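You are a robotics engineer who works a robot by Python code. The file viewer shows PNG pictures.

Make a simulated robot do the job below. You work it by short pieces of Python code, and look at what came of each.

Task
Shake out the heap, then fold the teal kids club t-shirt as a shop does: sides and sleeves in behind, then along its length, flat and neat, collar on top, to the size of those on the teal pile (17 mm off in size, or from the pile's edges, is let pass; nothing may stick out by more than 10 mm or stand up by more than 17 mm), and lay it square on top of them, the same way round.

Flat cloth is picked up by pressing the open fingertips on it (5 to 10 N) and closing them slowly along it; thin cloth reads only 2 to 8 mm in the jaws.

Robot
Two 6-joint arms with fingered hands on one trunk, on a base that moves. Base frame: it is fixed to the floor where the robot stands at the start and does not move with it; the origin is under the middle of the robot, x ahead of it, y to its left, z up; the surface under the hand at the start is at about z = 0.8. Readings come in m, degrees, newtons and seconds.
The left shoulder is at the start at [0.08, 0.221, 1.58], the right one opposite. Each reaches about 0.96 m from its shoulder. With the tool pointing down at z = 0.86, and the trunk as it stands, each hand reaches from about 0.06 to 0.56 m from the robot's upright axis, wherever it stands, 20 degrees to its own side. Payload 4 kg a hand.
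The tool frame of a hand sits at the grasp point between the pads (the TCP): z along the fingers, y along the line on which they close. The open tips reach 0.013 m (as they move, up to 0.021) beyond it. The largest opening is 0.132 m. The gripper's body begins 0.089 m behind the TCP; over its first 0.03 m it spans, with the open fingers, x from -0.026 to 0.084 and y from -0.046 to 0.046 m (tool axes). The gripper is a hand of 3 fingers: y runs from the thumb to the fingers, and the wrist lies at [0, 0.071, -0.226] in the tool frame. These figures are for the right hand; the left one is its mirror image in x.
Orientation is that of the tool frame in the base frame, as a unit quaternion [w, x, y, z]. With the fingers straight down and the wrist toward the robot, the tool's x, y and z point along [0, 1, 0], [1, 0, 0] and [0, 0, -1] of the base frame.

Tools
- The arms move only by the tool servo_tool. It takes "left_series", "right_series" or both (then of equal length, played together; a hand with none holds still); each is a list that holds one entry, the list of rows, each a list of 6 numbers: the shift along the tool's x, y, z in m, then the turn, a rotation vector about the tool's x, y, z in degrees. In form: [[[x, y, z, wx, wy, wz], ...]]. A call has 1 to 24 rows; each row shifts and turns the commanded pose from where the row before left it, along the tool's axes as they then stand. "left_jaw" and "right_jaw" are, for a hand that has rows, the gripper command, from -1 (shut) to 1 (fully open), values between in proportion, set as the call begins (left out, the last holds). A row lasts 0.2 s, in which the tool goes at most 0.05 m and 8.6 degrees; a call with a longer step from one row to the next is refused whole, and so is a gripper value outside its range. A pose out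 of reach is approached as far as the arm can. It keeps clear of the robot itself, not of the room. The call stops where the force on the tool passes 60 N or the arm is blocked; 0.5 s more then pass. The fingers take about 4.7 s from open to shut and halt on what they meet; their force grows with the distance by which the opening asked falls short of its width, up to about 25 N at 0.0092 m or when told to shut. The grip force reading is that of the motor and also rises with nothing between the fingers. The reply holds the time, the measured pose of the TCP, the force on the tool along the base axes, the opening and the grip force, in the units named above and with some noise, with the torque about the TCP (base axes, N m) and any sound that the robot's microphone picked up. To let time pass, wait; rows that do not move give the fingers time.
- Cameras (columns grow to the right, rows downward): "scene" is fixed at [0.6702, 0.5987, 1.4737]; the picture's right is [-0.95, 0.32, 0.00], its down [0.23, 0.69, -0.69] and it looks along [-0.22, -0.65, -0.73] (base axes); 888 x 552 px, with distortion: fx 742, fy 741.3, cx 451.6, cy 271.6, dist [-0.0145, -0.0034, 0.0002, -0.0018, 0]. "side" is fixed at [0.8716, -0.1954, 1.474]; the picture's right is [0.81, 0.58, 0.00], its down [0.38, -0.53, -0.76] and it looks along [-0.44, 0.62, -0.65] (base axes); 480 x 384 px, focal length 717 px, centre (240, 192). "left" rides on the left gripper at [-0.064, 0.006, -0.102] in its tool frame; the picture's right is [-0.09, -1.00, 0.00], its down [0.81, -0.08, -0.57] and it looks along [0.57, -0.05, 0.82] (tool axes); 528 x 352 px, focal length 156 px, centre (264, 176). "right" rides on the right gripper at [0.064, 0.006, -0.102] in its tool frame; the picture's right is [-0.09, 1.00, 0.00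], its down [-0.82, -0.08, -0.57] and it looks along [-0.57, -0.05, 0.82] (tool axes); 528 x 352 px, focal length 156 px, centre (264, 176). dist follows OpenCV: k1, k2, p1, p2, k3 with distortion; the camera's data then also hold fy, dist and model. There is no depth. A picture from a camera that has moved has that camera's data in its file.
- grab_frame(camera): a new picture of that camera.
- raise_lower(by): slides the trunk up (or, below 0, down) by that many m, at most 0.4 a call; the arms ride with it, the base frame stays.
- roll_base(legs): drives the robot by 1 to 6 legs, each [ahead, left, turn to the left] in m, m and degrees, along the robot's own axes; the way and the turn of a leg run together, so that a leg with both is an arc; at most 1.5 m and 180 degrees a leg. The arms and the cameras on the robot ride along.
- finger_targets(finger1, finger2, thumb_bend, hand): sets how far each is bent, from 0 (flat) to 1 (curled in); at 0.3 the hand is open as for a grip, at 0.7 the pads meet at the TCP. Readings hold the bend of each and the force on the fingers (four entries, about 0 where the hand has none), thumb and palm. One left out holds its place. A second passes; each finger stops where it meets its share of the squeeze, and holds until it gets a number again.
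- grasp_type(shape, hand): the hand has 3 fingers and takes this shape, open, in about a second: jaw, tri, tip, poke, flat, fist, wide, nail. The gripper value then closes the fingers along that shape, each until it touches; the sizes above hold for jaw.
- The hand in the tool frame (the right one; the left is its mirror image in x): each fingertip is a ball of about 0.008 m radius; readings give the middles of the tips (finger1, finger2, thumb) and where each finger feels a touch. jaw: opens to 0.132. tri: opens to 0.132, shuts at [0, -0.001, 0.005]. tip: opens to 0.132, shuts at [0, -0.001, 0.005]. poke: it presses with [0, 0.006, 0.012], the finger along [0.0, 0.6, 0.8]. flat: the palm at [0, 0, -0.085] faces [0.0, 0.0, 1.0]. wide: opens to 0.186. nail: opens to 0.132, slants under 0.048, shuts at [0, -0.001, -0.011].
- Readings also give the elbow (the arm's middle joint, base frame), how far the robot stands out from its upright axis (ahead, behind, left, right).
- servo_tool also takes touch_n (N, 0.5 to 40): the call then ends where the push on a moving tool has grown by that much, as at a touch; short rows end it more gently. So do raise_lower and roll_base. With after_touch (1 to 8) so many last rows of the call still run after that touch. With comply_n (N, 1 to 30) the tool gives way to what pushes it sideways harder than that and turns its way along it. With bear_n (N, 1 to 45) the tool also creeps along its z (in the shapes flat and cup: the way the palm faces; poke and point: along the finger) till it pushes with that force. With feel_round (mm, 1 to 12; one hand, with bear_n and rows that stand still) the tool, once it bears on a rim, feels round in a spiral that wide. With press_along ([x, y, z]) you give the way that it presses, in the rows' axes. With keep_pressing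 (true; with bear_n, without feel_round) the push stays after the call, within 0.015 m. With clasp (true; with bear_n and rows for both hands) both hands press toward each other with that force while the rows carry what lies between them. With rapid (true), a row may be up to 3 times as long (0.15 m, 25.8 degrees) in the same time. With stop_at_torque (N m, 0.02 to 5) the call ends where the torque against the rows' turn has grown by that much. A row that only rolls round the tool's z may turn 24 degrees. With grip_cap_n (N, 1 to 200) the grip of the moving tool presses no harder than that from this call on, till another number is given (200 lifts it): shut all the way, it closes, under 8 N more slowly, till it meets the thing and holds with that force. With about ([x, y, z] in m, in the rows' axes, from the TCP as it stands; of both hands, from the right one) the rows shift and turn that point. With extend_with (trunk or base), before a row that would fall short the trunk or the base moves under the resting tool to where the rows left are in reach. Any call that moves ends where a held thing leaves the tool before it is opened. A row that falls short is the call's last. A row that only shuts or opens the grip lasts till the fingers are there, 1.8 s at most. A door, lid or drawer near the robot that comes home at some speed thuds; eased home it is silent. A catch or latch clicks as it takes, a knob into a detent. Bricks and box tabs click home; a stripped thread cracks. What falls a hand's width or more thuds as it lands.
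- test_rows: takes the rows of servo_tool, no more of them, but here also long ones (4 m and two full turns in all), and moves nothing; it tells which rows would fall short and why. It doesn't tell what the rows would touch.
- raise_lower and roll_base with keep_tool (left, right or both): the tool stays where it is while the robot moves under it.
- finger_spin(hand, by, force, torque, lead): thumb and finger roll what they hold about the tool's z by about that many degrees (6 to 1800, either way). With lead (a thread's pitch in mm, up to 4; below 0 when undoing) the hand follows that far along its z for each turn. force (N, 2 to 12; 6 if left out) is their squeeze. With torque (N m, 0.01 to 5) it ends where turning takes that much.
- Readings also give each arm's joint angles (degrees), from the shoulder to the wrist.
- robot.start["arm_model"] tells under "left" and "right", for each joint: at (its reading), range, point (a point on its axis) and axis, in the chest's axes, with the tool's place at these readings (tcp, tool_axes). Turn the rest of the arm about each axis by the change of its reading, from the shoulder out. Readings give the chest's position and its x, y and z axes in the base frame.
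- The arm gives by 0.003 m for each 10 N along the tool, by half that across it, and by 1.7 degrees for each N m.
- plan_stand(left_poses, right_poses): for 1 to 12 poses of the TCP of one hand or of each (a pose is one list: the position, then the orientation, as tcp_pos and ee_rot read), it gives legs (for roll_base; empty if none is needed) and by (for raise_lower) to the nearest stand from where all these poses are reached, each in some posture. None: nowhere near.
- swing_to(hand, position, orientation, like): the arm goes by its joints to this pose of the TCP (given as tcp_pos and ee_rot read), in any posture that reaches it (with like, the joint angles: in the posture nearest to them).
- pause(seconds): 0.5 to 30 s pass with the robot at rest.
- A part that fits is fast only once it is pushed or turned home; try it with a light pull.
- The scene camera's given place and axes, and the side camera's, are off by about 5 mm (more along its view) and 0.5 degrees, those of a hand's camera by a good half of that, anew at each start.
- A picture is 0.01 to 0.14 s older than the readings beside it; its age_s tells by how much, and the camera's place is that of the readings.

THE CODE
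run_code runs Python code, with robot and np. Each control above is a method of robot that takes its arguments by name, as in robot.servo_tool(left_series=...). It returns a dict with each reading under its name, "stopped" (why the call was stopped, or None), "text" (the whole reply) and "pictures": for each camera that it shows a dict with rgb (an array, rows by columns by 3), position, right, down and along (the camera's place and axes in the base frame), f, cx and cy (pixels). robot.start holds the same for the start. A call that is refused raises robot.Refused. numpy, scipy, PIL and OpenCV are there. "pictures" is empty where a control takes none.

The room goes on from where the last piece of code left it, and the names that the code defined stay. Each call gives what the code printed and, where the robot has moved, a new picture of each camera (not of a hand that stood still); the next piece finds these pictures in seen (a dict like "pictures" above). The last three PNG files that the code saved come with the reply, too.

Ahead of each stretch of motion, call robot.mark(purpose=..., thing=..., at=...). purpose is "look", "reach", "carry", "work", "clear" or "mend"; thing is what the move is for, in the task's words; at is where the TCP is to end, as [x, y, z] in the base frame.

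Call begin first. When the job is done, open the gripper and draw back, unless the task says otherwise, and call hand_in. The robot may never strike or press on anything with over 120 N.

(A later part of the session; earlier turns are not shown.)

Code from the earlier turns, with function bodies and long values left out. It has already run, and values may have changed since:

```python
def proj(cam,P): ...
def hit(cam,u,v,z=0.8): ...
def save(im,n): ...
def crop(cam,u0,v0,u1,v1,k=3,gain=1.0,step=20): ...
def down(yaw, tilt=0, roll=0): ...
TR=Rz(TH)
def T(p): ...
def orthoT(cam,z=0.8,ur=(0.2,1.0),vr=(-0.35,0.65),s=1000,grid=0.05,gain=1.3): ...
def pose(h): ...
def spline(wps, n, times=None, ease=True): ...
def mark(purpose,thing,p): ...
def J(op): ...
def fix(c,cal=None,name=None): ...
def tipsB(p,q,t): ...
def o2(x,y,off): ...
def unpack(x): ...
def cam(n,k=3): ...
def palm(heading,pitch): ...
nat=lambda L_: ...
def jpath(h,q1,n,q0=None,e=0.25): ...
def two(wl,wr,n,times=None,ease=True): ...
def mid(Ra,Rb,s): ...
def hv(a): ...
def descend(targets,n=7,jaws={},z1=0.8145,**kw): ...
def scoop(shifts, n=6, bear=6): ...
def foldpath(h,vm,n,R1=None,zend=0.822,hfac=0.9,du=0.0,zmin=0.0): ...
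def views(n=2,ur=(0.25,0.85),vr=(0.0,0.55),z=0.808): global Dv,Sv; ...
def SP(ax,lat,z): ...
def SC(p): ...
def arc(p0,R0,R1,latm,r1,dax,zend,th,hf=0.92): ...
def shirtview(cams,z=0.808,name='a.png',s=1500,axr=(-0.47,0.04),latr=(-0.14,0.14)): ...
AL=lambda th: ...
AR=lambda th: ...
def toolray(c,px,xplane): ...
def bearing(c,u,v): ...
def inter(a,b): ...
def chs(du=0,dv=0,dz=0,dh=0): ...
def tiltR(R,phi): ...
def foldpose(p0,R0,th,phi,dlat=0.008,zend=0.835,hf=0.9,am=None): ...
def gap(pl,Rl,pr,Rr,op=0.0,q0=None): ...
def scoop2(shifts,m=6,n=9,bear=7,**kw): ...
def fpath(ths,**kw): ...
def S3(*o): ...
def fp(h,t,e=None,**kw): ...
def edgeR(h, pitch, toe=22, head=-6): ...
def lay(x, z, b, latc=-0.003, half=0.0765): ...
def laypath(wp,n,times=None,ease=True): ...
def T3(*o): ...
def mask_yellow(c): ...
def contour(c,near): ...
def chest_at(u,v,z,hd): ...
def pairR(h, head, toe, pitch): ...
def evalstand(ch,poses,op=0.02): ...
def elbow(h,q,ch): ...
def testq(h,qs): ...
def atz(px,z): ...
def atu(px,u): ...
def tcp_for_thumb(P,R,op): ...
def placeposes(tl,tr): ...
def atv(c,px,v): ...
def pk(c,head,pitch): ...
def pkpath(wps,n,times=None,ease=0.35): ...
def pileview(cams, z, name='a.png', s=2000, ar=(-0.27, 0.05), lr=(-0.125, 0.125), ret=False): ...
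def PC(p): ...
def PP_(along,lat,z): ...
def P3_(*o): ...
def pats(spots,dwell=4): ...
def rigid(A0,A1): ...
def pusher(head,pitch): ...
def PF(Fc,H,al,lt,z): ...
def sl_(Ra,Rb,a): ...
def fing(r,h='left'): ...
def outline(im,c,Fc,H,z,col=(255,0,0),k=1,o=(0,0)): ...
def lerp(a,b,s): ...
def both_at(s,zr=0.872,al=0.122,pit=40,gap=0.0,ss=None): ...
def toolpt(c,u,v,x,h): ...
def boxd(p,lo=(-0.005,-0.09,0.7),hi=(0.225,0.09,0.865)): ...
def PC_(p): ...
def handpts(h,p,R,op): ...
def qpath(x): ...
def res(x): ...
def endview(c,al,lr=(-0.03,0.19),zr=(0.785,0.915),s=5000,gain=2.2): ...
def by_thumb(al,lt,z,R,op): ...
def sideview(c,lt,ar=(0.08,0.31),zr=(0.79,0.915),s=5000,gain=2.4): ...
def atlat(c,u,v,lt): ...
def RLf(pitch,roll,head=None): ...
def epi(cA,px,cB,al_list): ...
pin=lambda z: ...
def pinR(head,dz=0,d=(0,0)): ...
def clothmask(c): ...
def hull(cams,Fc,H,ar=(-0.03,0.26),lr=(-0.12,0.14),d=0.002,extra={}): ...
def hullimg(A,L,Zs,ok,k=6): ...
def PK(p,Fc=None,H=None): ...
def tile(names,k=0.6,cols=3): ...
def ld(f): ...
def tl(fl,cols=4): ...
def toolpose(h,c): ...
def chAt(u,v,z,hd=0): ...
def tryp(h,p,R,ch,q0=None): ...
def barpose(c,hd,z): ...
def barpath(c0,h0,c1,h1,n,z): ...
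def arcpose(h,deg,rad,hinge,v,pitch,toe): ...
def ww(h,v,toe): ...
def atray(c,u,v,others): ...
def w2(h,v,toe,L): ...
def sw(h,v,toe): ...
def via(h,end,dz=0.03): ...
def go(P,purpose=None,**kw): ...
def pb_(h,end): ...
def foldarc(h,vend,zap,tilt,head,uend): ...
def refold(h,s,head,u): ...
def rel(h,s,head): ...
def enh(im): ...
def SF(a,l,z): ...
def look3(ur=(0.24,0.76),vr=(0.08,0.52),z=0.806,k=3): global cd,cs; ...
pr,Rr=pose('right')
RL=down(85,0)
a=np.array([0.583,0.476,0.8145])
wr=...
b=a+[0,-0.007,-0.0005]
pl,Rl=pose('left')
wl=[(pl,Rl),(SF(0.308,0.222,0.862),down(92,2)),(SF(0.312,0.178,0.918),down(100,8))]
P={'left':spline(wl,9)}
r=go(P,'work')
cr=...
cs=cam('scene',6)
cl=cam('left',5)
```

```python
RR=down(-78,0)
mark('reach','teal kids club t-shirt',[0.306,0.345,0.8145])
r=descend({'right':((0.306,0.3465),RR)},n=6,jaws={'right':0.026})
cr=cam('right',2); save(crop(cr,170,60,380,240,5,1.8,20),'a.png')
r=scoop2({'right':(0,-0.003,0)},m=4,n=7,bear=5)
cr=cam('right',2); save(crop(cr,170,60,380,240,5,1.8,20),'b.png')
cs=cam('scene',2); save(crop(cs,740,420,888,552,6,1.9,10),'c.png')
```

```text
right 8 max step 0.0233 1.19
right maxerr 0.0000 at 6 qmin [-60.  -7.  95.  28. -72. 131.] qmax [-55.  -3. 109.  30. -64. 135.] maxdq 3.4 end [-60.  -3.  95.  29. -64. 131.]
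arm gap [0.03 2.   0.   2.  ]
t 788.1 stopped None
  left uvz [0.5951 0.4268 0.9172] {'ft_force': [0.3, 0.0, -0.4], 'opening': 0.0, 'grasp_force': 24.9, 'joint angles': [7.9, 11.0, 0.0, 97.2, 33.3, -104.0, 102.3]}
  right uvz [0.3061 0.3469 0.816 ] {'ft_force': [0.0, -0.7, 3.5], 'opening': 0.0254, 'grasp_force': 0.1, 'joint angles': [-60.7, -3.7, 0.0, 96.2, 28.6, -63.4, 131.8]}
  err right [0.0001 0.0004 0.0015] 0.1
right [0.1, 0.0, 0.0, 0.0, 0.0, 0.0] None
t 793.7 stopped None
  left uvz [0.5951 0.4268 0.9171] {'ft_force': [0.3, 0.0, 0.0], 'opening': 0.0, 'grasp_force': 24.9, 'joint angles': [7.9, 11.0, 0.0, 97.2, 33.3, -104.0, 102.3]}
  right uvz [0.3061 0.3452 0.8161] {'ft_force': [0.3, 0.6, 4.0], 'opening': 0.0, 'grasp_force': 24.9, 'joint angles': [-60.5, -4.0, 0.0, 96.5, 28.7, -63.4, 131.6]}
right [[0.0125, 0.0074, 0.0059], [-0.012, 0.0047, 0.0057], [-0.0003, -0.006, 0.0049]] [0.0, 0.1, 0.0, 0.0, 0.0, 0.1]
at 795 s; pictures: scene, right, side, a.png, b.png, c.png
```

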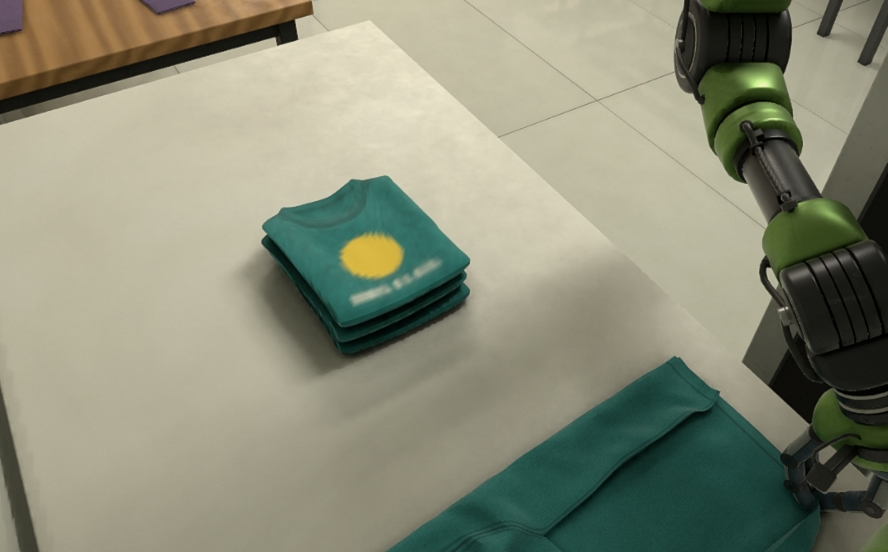

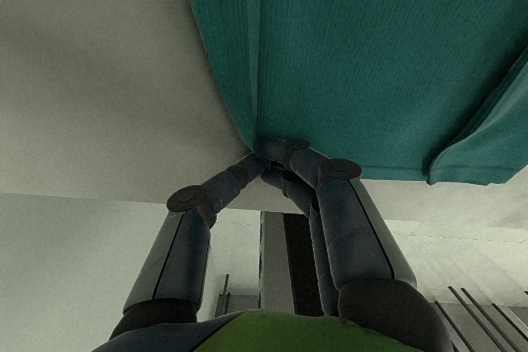

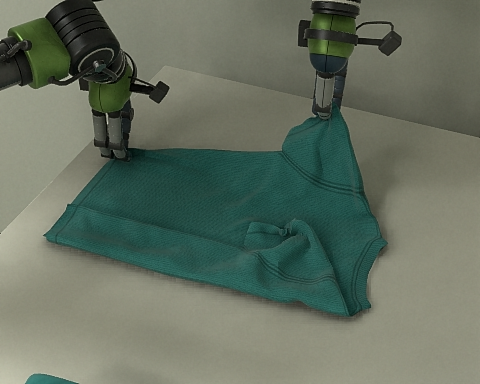

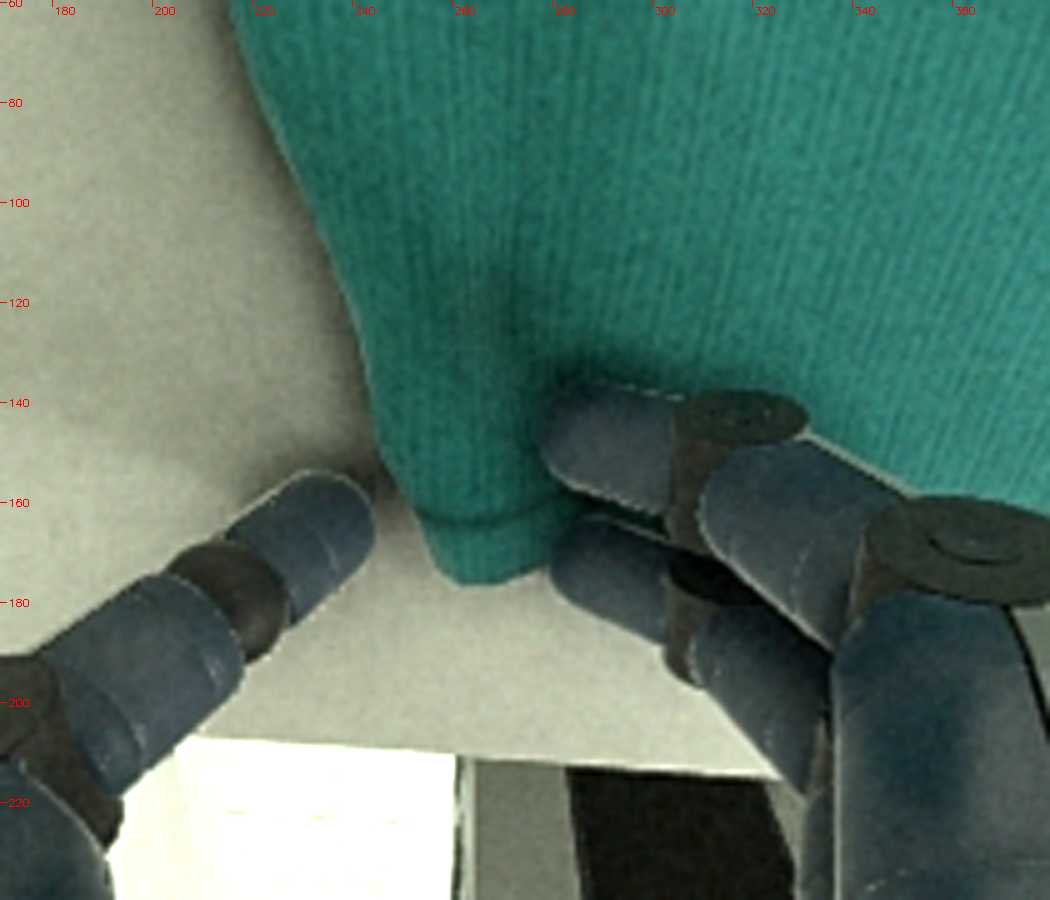

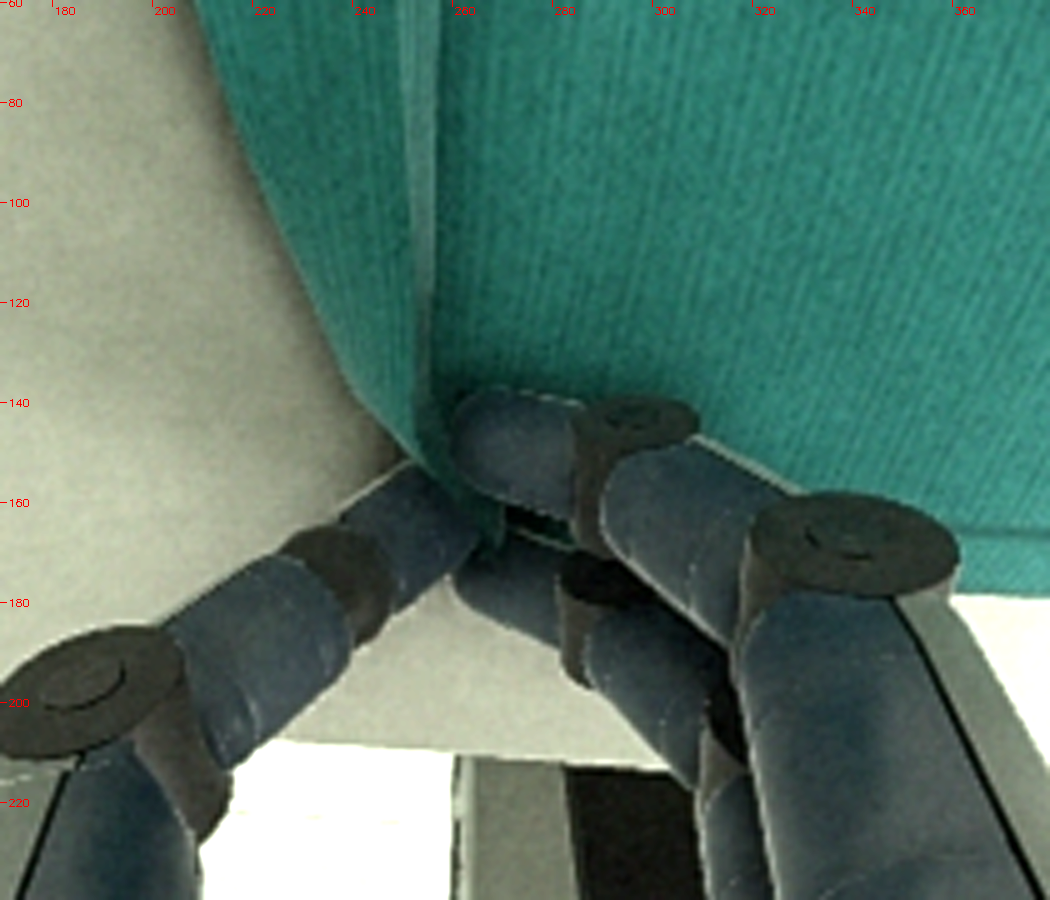

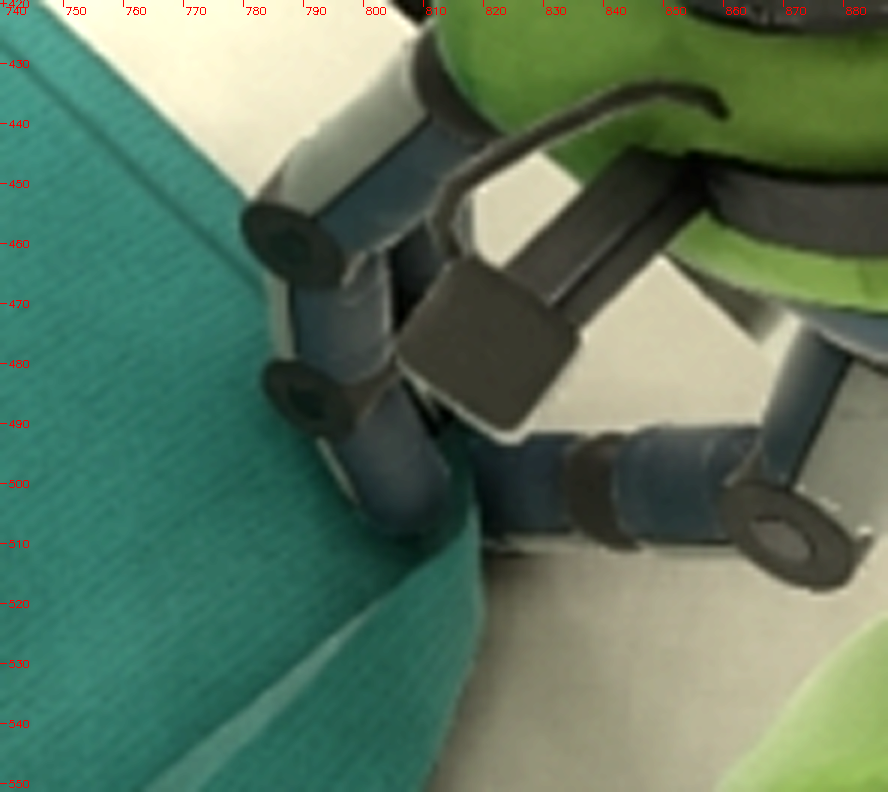

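```python
def edges(c,z,us,vr=(0.0,0.55),dv=0.0005):
    m=clothmask(c); vs=np.arange(*vr,dv); out=[]
    for u in us:
        P=np.stack([np.full_like(vs,u),vs,np.full_like(vs,z)],1)@TR.T
        uv=proj(c,P); x=np.round(uv[:,0]).astype(int); y=np.round(uv[:,1]).astype(int)
        ins=(x>=0)&(y>=0)&(x<m.shape[1])&(y<m.shape[0])
        ok=ins&m[np.clip(y,0,m.shape[0]-1),np.clip(x,0,m.shape[1]-1)]
        out.append((vs[ok].min(),vs[ok].max()) if ok.any() else (np.nan,np.nan))
    return np.array(out)
cs=cam('scene',3); cd=cam('side',3)
us=np.arange(0.32,0.73,0.03)
print(np.c_[us,edges(cs,0.808,us,(0.08,0.55))[:,0],edges(cd,0.803,us,(0.08,0.55))].round(4))
save(np.hstack([orthoT(cs,0.806,(0.24,0.76),(0.08,0.52),1500),orthoT(cd,0.806,(0.24,0.76),(0.08,0.52),1500)]),'c.png')
```

```text
[[0.32   0.1465 0.1465 0.371 ]
 [0.35   0.1475 0.15   0.382 ]
 [0.38   0.1495 0.153  0.398 ]
 [0.41   0.1515 0.155  0.4115]
 [0.44   0.153  0.156  0.4225]
 [0.47   0.156  0.1565 0.4305]
 [0.5    0.1585 0.159  0.444 ]
 [0.53   0.1615 0.1645 0.5485]
 [0.56   0.164  0.168  0.5495]
 [0.59   0.167  0.171  0.5495]
 [0.62   0.1705 0.173  0.5105]
 [0.65   0.173  0.1865 0.453 ]
 [0.68   0.176  0.1825 0.393 ]
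 [0.71      nan 0.1855 0.344 ]]
at 795 s; pictures: c.png
```

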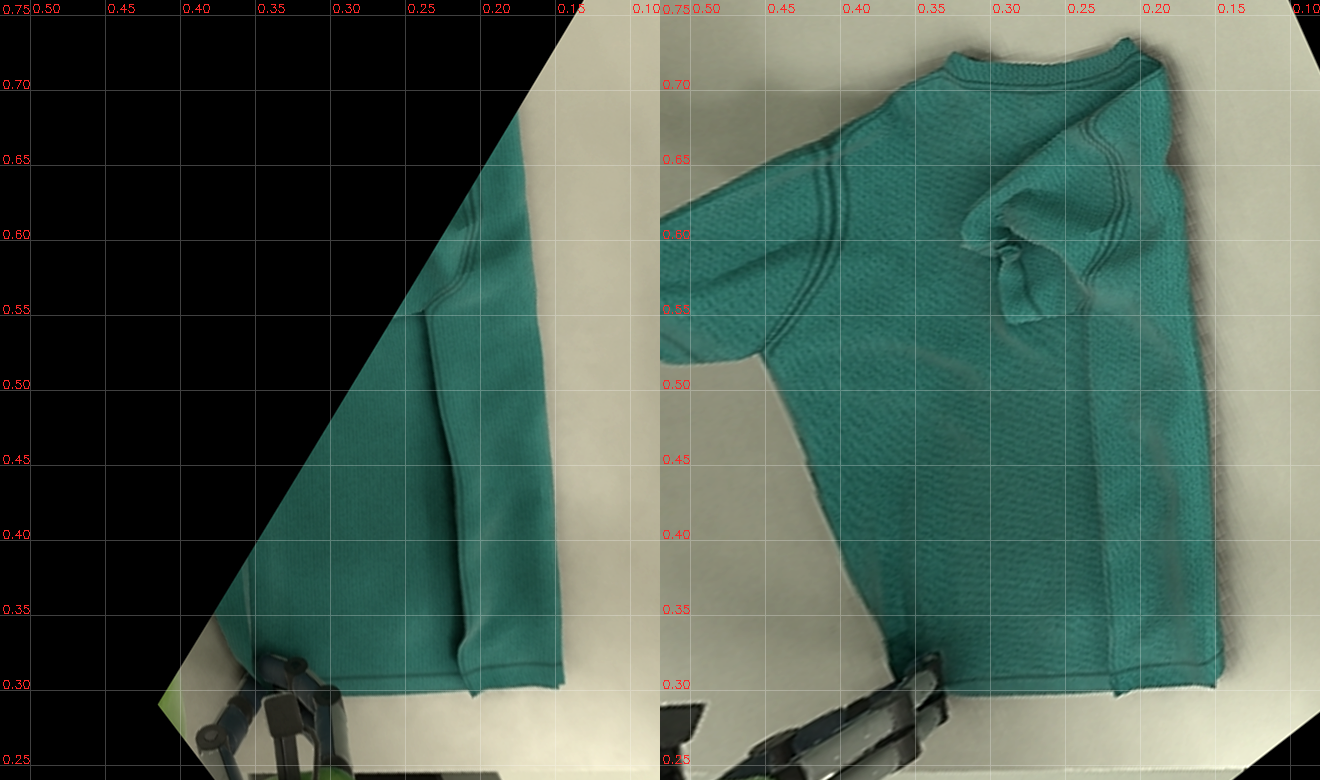

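```python
Oh=np.array([0.298,0.232,0]); AX=4.6
pl,Rl=pose('left'); pr,Rr=pose('right')
wr=[(pr,Rr),(SF(0.017,0.104,0.842),down(-80,-6)),(SF(0.017,0.084,0.853),down(-83,-16)),(SF(0.017,0.064,0.836),down(-85,-28))]
wl=[(pl,Rl),(SF(0.314,0.10,0.948),down(100,10)),(SF(0.313,0.025,0.925),down(100,16)),(SF(0.312,-0.022,0.868),down(100,24))]
P=two(wl,wr,16,times=[0,1,2,3])
r=go(P,'work')
if r:
    fing(r,'left'); fing(r,'right'); look3()
    print(np.c_[us,edges(cs,0.808,us,(0.08,0.55)),edges(cd,0.803,us,(0.08,0.55))[:,0],edges(cd,0.812,us,(0.08,0.55))[:,1]].round(4))
```

```text
left 16 max step 0.021 1.78
right 16 max step 0.0063 2.71
left maxerr 0.0000 at 12 qmin [ -22.   12.   75.   13. -104.  104.] qmax [  7.  21.  99.  33. -87. 123.] maxdq 3.2 end [-22.  21.  75.  13. -87. 123.]
right maxerr 0.0000 at 0 qmin [-60. -19.  97.  30. -64.  99.] qmax [-42.  -4. 107.  67. -55. 131.] maxdq 4.1 end [-42. -19. 103.  67. -55.  99.]
arm gap [0.037 5.    0.    2.   ]
t 799.1 stopped None
  left uvz [0.6113 0.2355 0.8676] {'ft_force': [0.5, -0.6, 0.4], 'opening': 0.0, 'grasp_force': 25.4, 'joint angles': [-22.5, 19.9, 0.0, 76.7, 13.2, -87.2, 123.5]}
  right uvz [0.3099 0.296  0.8341] {'ft_force': [0.8, 0.7, 0.7], 'opening': 0.0, 'grasp_force': 25.0, 'joint angles': [-42.4, -20.0, 0.0, 103.8, 66.9, -53.4, 98.8]}
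  err left [ 0.0005  0.0004 -0.0004] 0.5
  err right [ 0.0001 -0.0012 -0.0019] 0.3
799.1 [0.71, 0.73, 0.7] [[-0.0124, 0.0049, 0.0057], [0.0122, 0.0004, 0.0053], [0.0005, -0.0059, 0.0034]] [0.1, 0.1, 0.1, 0.0, 0.0, 0.0] 0.0 None
799.1 [0.7, 0.71, 0.7] [[0.0125, 0.0074, 0.0059], [-0.012, 0.0047, 0.0057], [-0.0003, -0.006, 0.0049]] [0.0, 0.0, 0.0, 0.1, 0.0, 0.0] 0.0 None
[[0.32   0.1685 0.3245 0.1465 0.3335]
 [0.35   0.152  0.3305 0.15   0.3365]
 [0.38   0.1495 0.3345 0.153  0.337 ]
 [0.41   0.1515 0.339  0.154  0.3405]
 [0.44   0.153  0.325  0.156  0.3335]
 [0.47   0.156  0.307  0.1565 0.3375]
 [0.5    0.0995 0.2885 0.159  0.3365]
 [0.53   0.16   0.2705 0.165  0.326 ]
 [0.56   0.2235 0.2525 0.168  0.4875]
 [0.59      nan    nan 0.171  0.2425]
 [0.62   0.1705 0.216  0.173  0.3435]
 [0.65   0.173  0.198  0.1845 0.3435]
 [0.68   0.176  0.18   0.1825 0.346 ]
 [0.71      nan    nan 0.1855 0.3345]]
at 801 s; pictures: scene, right, left, side, a.png, b.png, c.png
```

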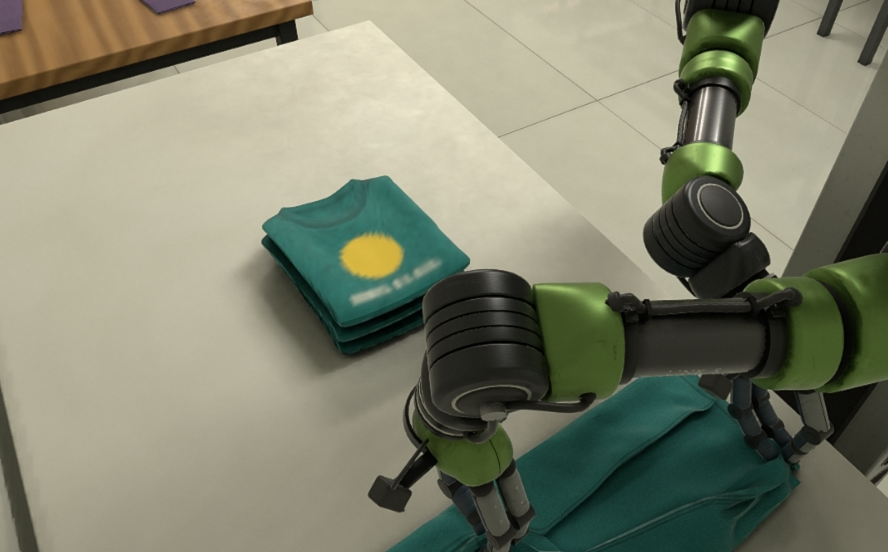

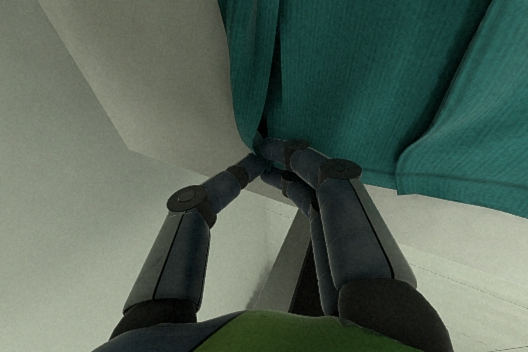

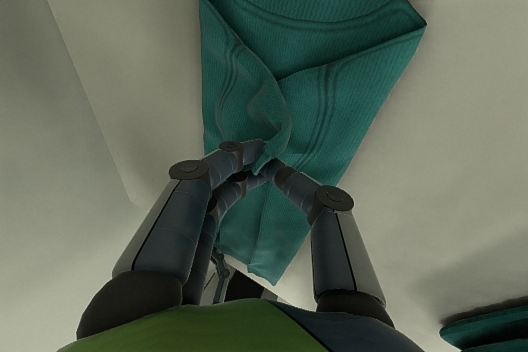

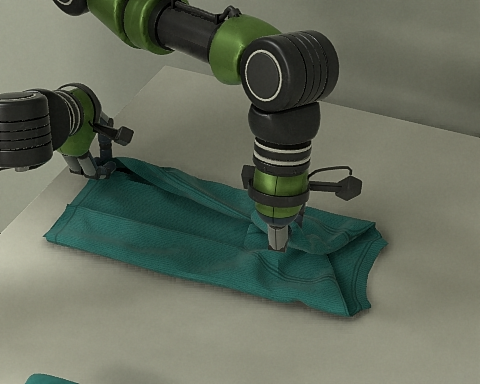

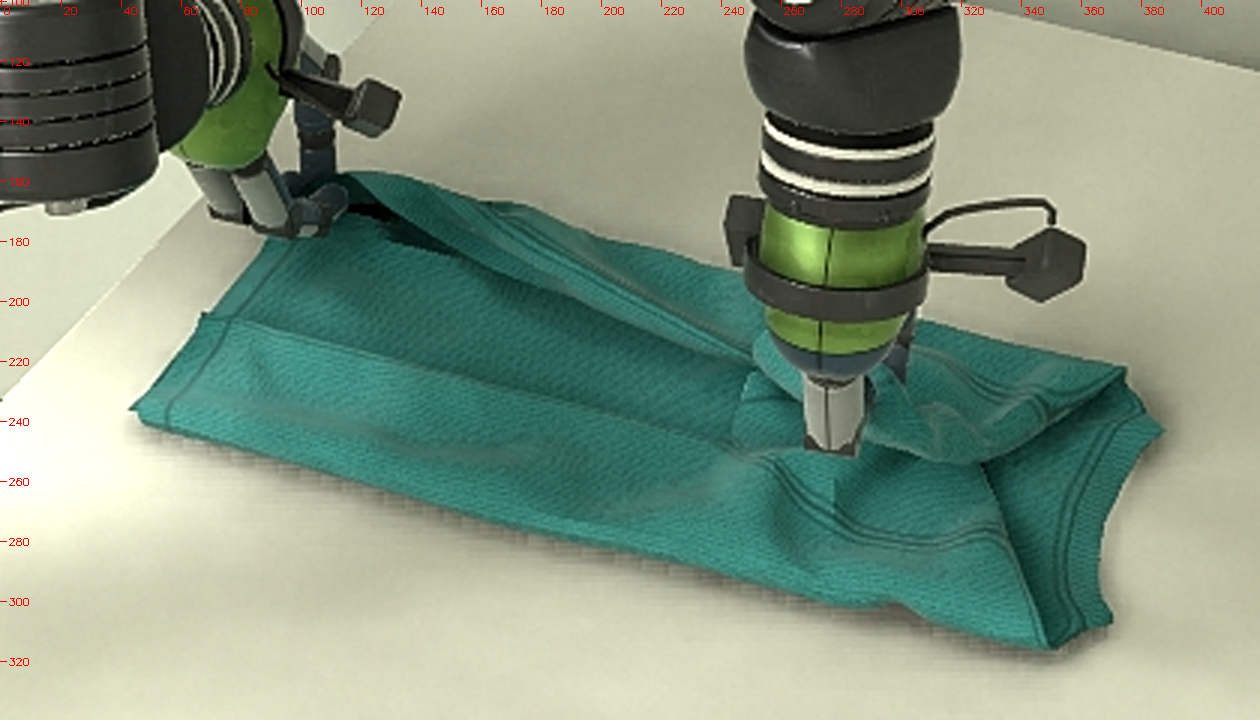

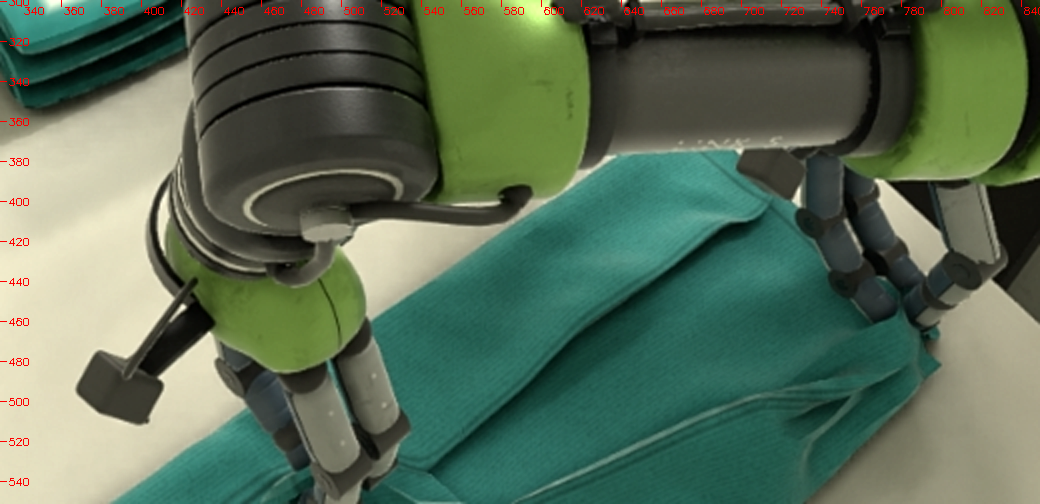

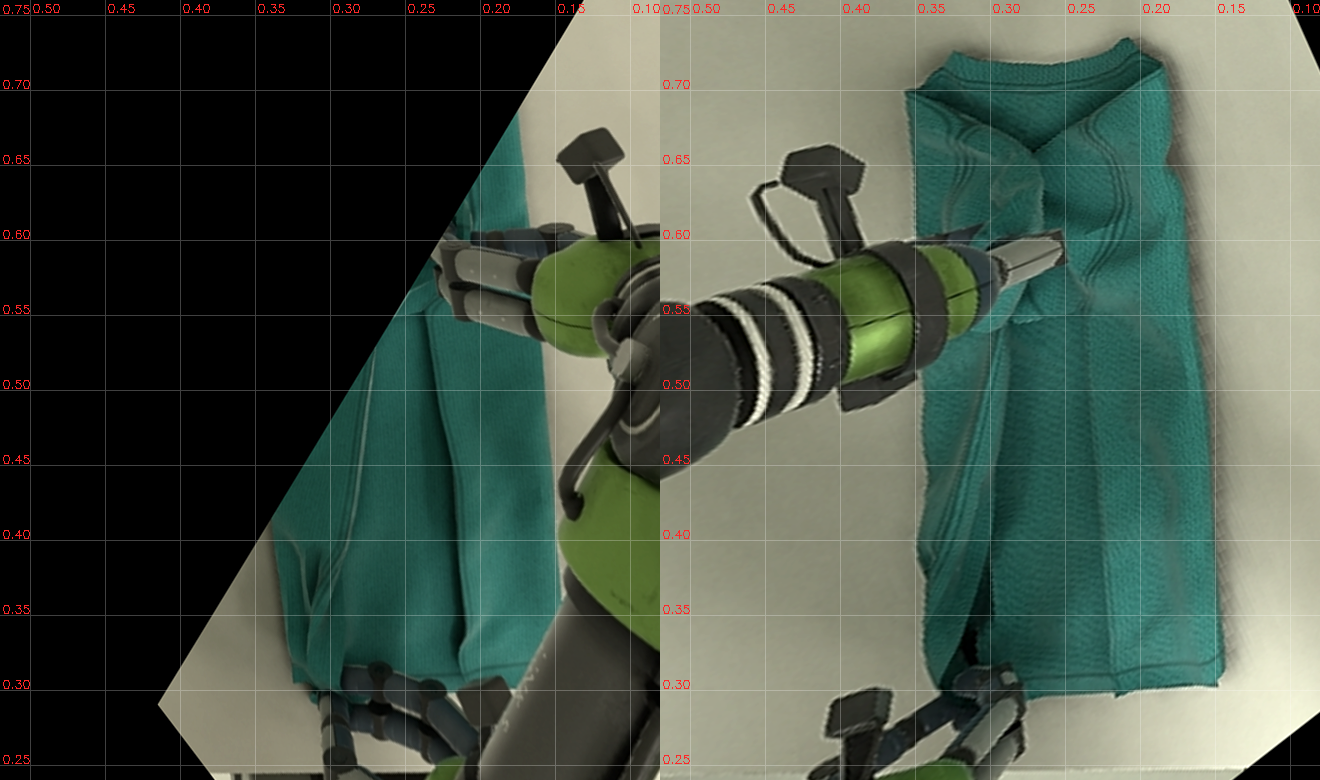

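```python
cs=cam('scene',6); cr=cam('right',5); cd=cam('side',5)
save(enh(crop(cs,660,420,830,552,7,2.0,10)),'a.png')
save(enh(crop(cr,190,0,340,220,5,2.0,10)),'b.png')
save(enh(crop(cd,80,135,260,235,6,1.7,10)),'c.png')
```

```text
at 801 s; pictures: a.png, b.png, c.png
```

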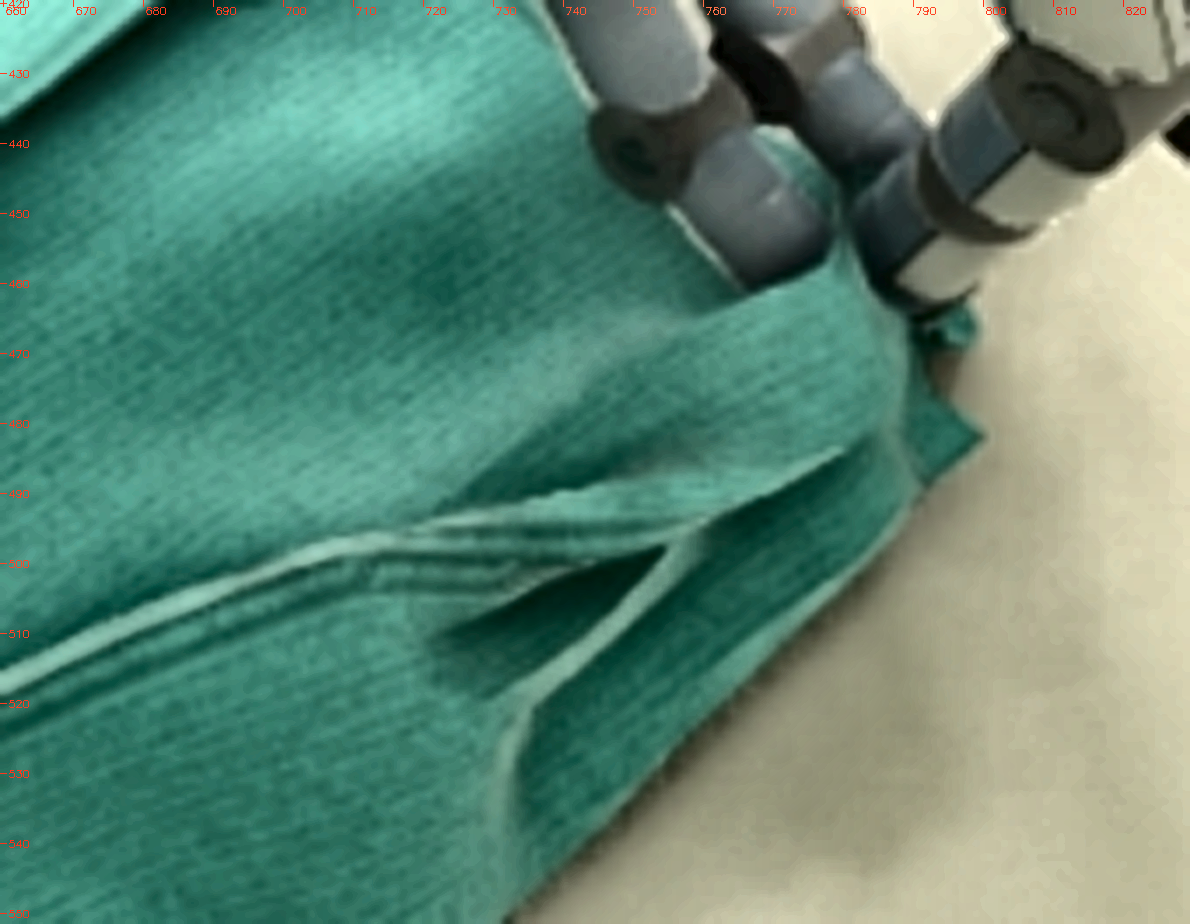

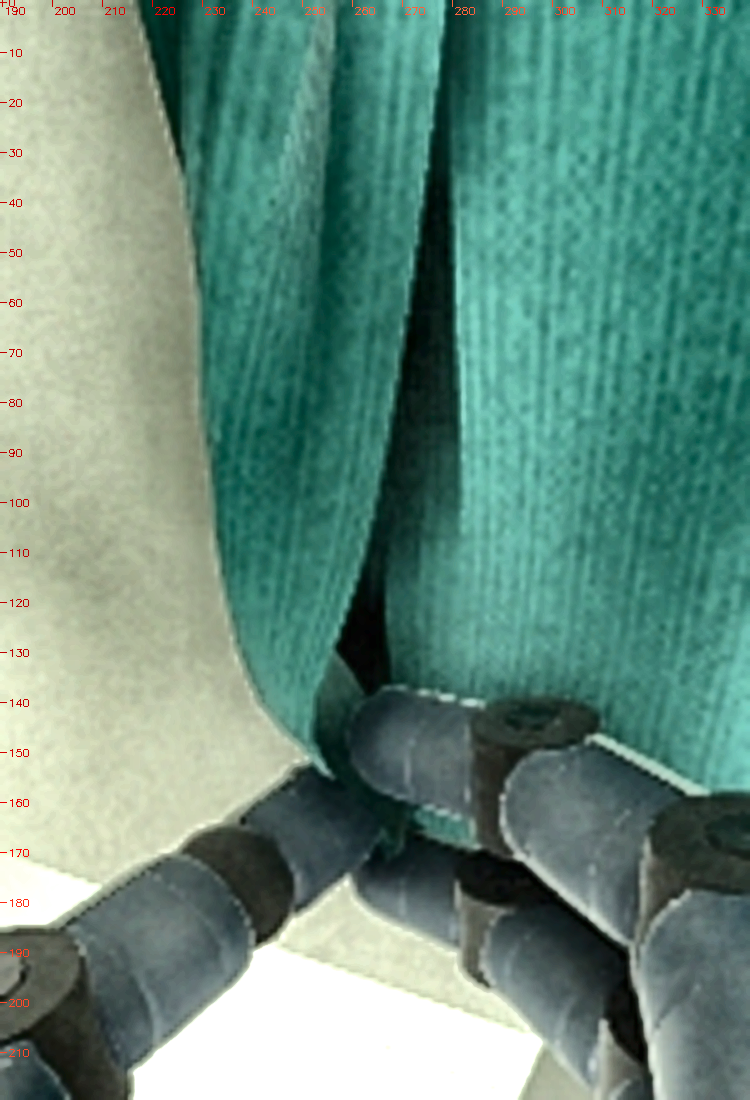

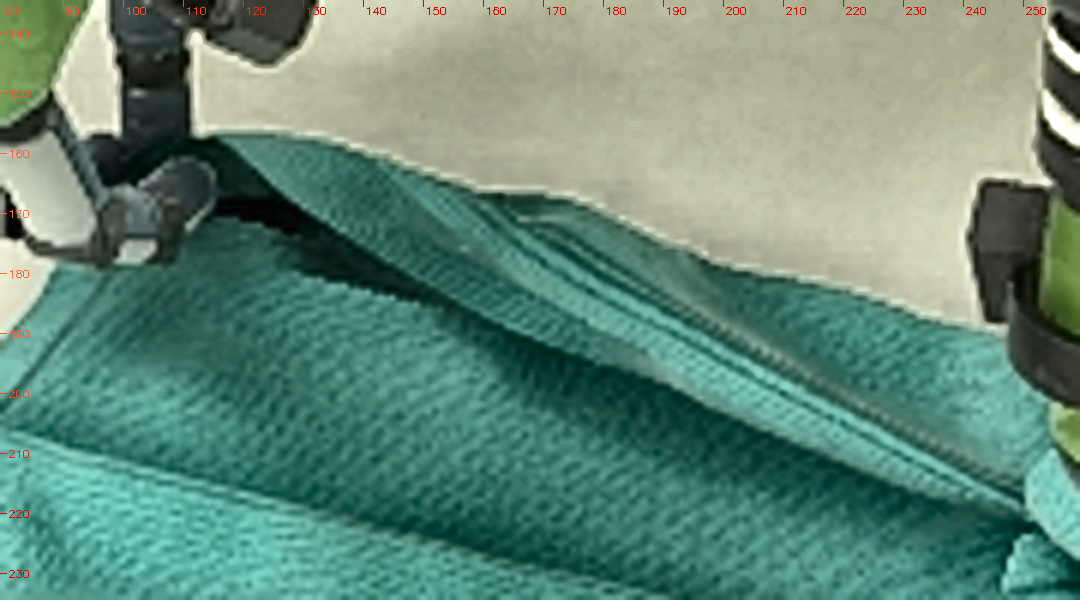

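```python
pl,Rl=pose('left'); pr,Rr=pose('right')
wr=[(pr,Rr),(SF(0.017,0.05,0.823),down(-85,-30))]
wl=[(pl,Rl),(SF(0.315,-0.047,0.838),down(106,27))]
P=two(wl,wr,7)
r=go(P,'work')
if r:
    fing(r,'left'); fing(r,'right'); look3()
    print(np.c_[us,edges(cs,0.808,us,(0.08,0.55)),edges(cd,0.803,us,(0.08,0.55))[:,0],edges(cd,0.809,us,(0.08,0.55))[:,1]].round(4))
    cl=cam('left',3); save(enh(crop(cl,150,0,450,300,3,1.8,20)),'a.png'); save(enh(crop(cs,660,400,830,552,6,2.0,10)),'b.png')
```

```text
left 7 max step 0.0075 1.3
right 7 max step 0.0032 0.42
left maxerr 0.0000 at 3 qmin [-25.  21.  62.  10. -86. 124.] qmax [-23.  26.  74.  13. -79. 131.] maxdq 2.5 end [-25.  26.  62.  10. -79. 131.]
right maxerr 0.0000 at 5 qmin [-42. -20. 101.  68. -56.  92.] qmax [-38. -20. 103.  72. -54.  98.] maxdq 1.3 end [-38. -20. 101.  72. -56.  92.]
arm gap [0.088 0.    1.    2.   ]
t 803.1 stopped None
  left uvz [0.6156 0.2107 0.838 ] {'ft_force': [-0.2, -0.4, 0.0], 'opening': 0.0, 'grasp_force': 25.3, 'joint angles': [-25.5, 25.3, 0.0, 63.3, 9.8, -80.2, 131.2]}
  right uvz [0.3107 0.2835 0.8226] {'ft_force': [0.7, 0.6, 0.9], 'opening': 0.0, 'grasp_force': 25.3, 'joint angles': [-38.4, -20.6, 0.0, 101.2, 72.1, -56.3, 92.3]}
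  err left [-0.0001  0.0002  0.    ] 0.3
  err right [-0.0002  0.0003 -0.0004] 0.5
803.1 [0.71, 0.73, 0.7] [[-0.0124, 0.0049, 0.0057], [0.0122, 0.0004, 0.0053], [0.0005, -0.0059, 0.0034]] [0.0, 0.0, 0.0, 0.0, 0.0, 0.1] 0.0 None
803.1 [0.7, 0.71, 0.7] [[0.0125, 0.0074, 0.0059], [-0.012, 0.0047, 0.0057], [-0.0003, -0.006, 0.0049]] [0.0, 0.0, 0.0, 0.0, 0.0, 0.0] 0.0 None
[[0.32   0.148  0.3235 0.1465 0.322 ]
 [0.35   0.1475 0.3265 0.15   0.3275]
 [0.38   0.1495 0.331  0.153  0.331 ]
 [0.41   0.1515 0.332  0.154  0.334 ]
 [0.44   0.153  0.325  0.156  0.336 ]
 [0.47   0.156  0.307  0.1565 0.334 ]
 [0.5    0.1585 0.2885 0.159  0.333 ]
 [0.53   0.16   0.2705 0.1645 0.328 ]
 [0.56   0.165  0.2525 0.169  0.249 ]
 [0.59   0.084  0.234  0.171  0.219 ]
 [0.62   0.1845 0.203  0.173  0.3385]
 [0.65   0.173  0.198  0.1845 0.3475]
 [0.68   0.176  0.18   0.1825 0.3155]
 [0.71      nan    nan 0.1855 0.336 ]]
at 803 s; pictures: scene, right, left, side, c.png, a.png, b.png
```

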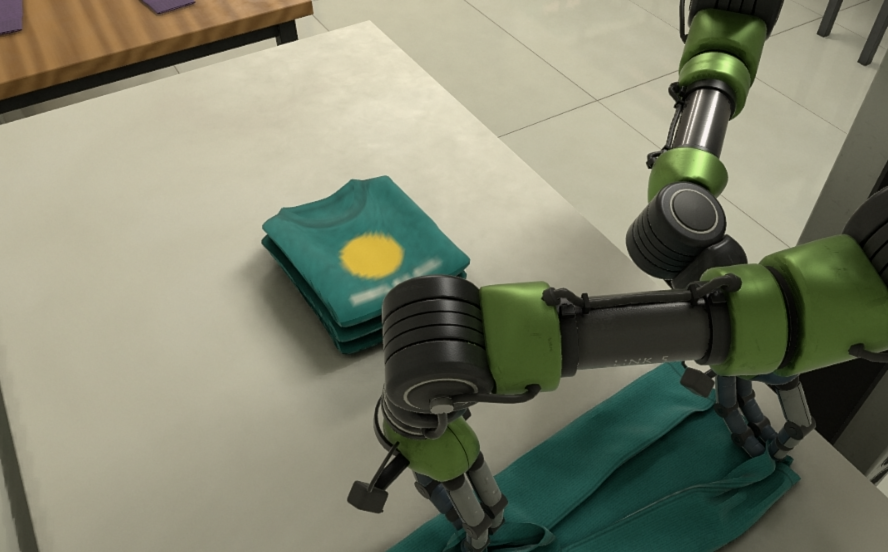

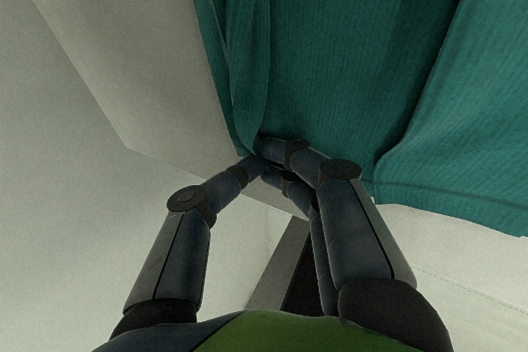

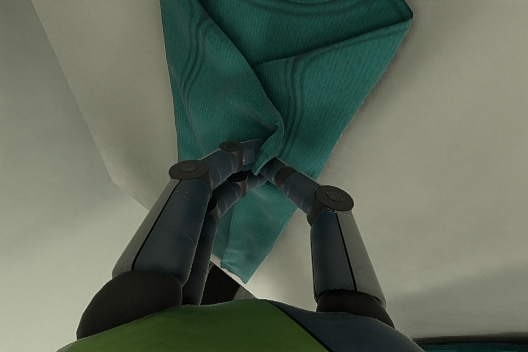

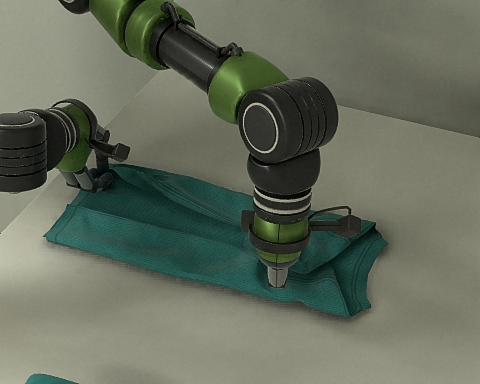

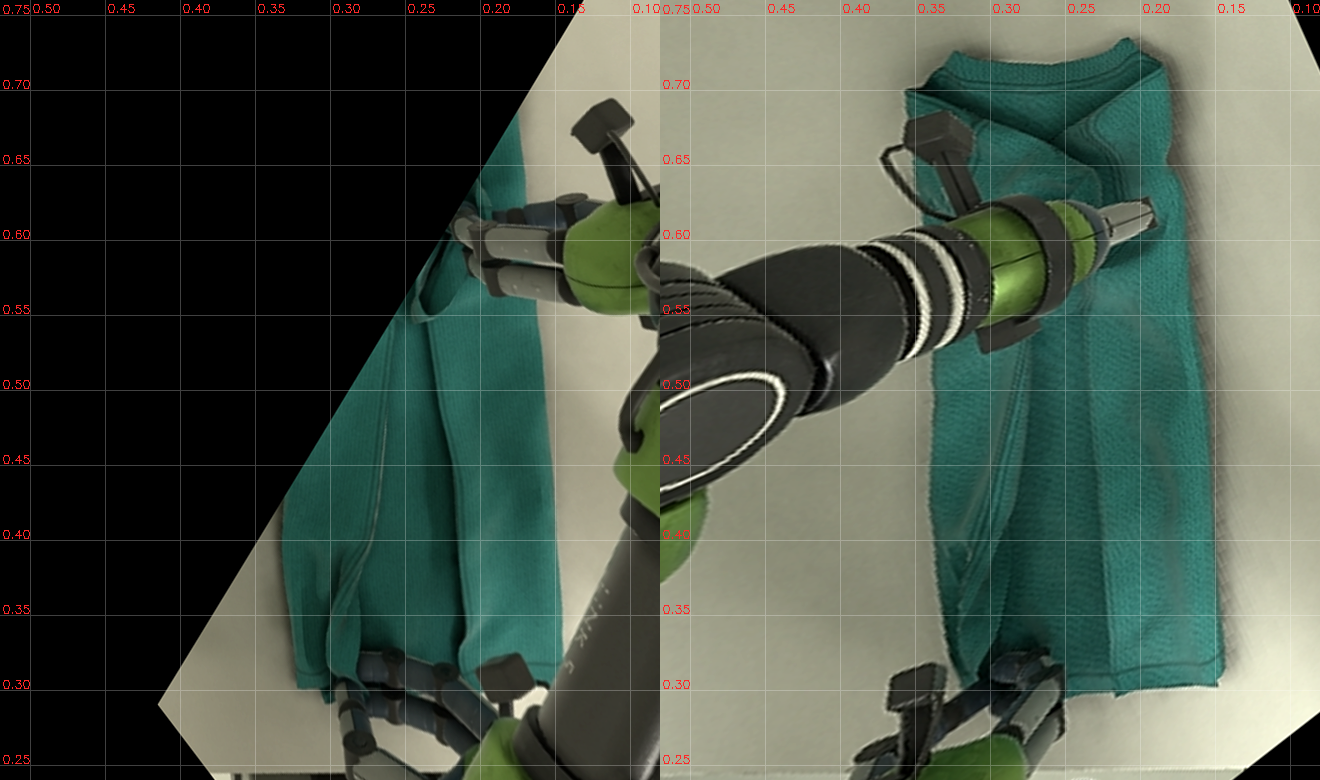

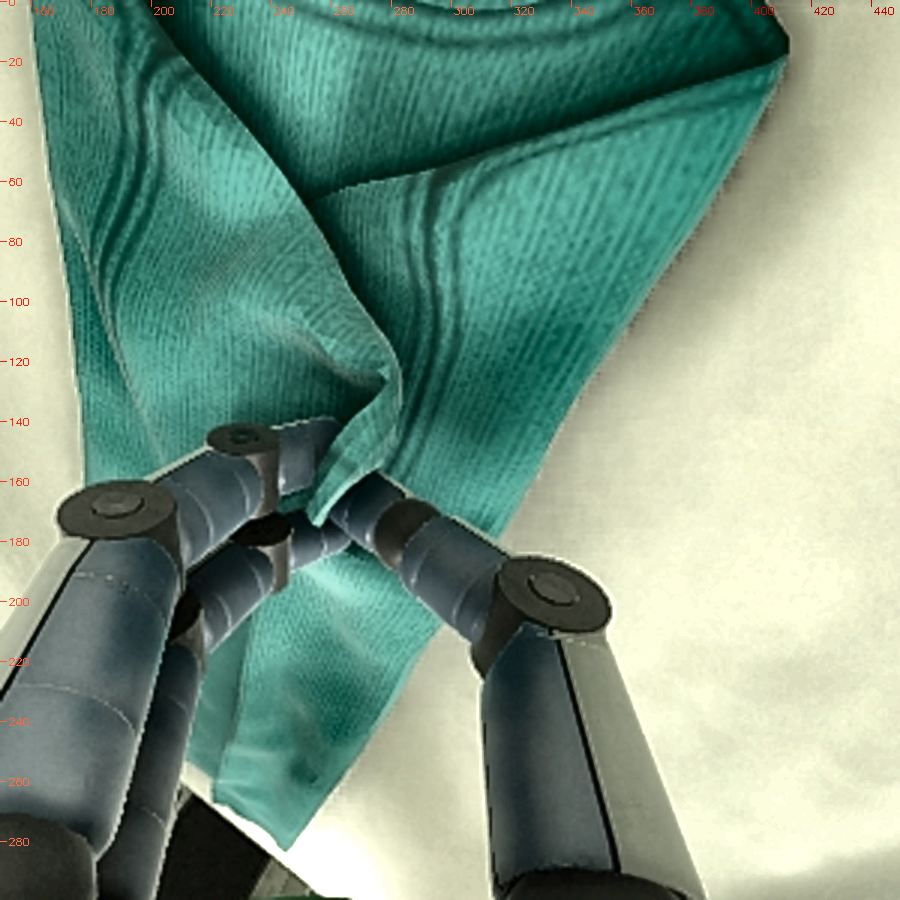

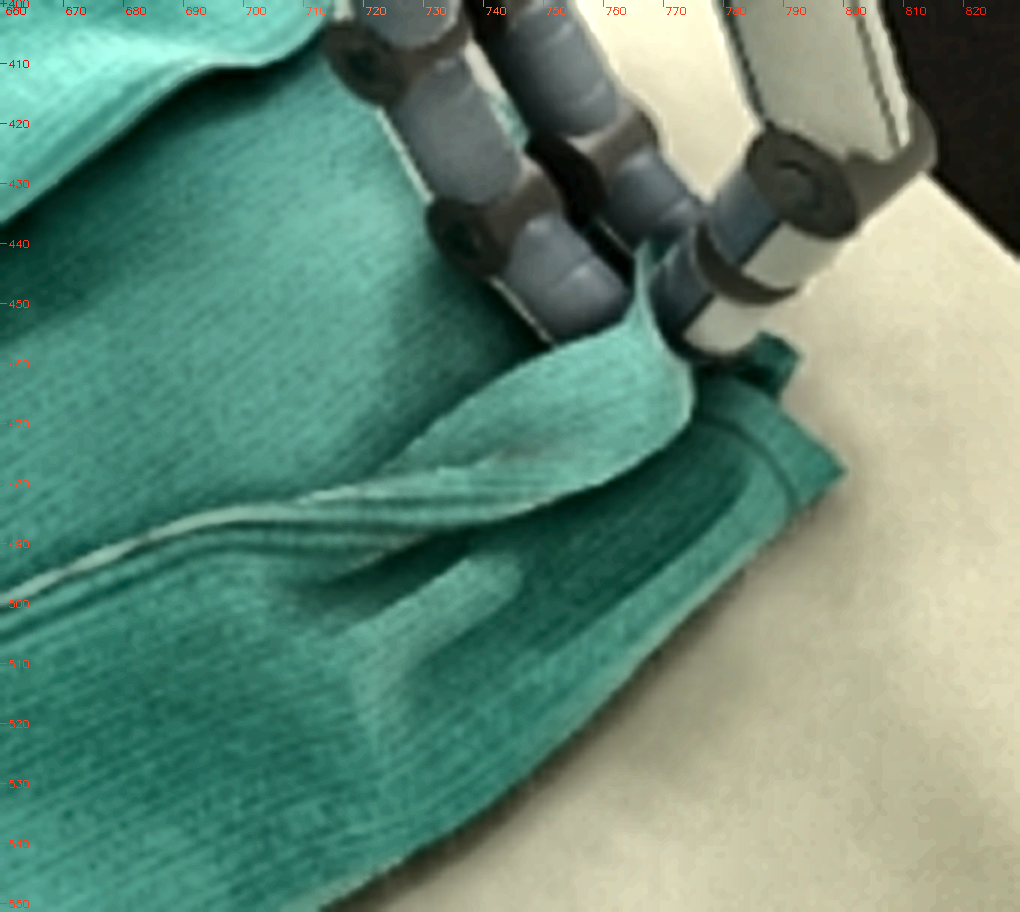

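```python
pr,Rr=pose('right')
wr=[(pr,Rr),(pr+[0,-0.005,0.001],Rr),(pr+[0,-0.016,0.008],Rr),(np.array([0.315,0.255,0.875]),down(-85,-20))]
P={'right':spline(wr,10,times=[0,3,6,10],ease=False)}
r=go(P,'clear',right_jaw=J(0.028))
if r:
    fing(r,'right'); look3()
    print(np.c_[us,edges(cs,0.808,us,(0.08,0.55)),edges(cd,0.803,us,(0.08,0.55))[:,0],edges(cd,0.809,us,(0.08,0.55))[:,1]].round(4)[:7])
    cr=cam('right',3); save(enh(crop(cr,130,0,400,240,4,1.8,20)),'a.png'); save(enh(crop(cs,660,400,830,552,6,2.0,10)),'b.png')
```

```text
right 10 max step 0.0157 2.47
right maxerr 0.0000 at 5 qmin [-38. -22. 101.  54. -64.  92.] qmax [-35. -20. 115.  72. -57. 111.] maxdq 5.1 end [-38. -22. 115.  54. -64. 111.]
arm gap [0.058 9.    1.    2.   ]
t 805.8 stopped None
  left uvz [0.6155 0.2109 0.8381] {'ft_force': [-0.1, -0.6, -0.1], 'opening': 0.0, 'grasp_force': 24.6, 'joint angles': [-25.5, 25.2, 0.0, 63.4, 9.8, -80.2, 131.2]}
  right uvz [0.3149 0.2544 0.875 ] {'ft_force': [1.3, -0.1, 0.3], 'opening': 0.0291, 'grasp_force': 0.2, 'joint angles': [-38.7, -22.7, 0.0, 116.1, 54.0, -63.4, 111.1]}
  err right [-0.0001 -0.0006  0.    ] 0.4
805.8 [0.62, 0.62, 0.61] [[0.0124, 0.0227, 0.0051], [-0.0107, 0.0214, 0.0054], [-0.0001, -0.0228, 0.0038]] [0.0, 0.1, 0.1, 0.0, 0.1, 0.0] 0.0291 None
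[[0.32   0.148  0.312  0.1445 0.3115]
 [0.35   0.1455 0.3175 0.148  0.32  ]
 [0.38   0.1475 0.322  0.151  0.325 ]
 [0.41   0.1505 0.3245 0.153  0.3275]
 [0.44   0.1525 0.325  0.1545 0.328 ]
 [0.47   0.156  0.307  0.1565 0.33  ]
 [0.5    0.1585 0.2885 0.159  0.333 ]]
at 806 s; pictures: scene, right, side, c.png, a.png, b.png
```

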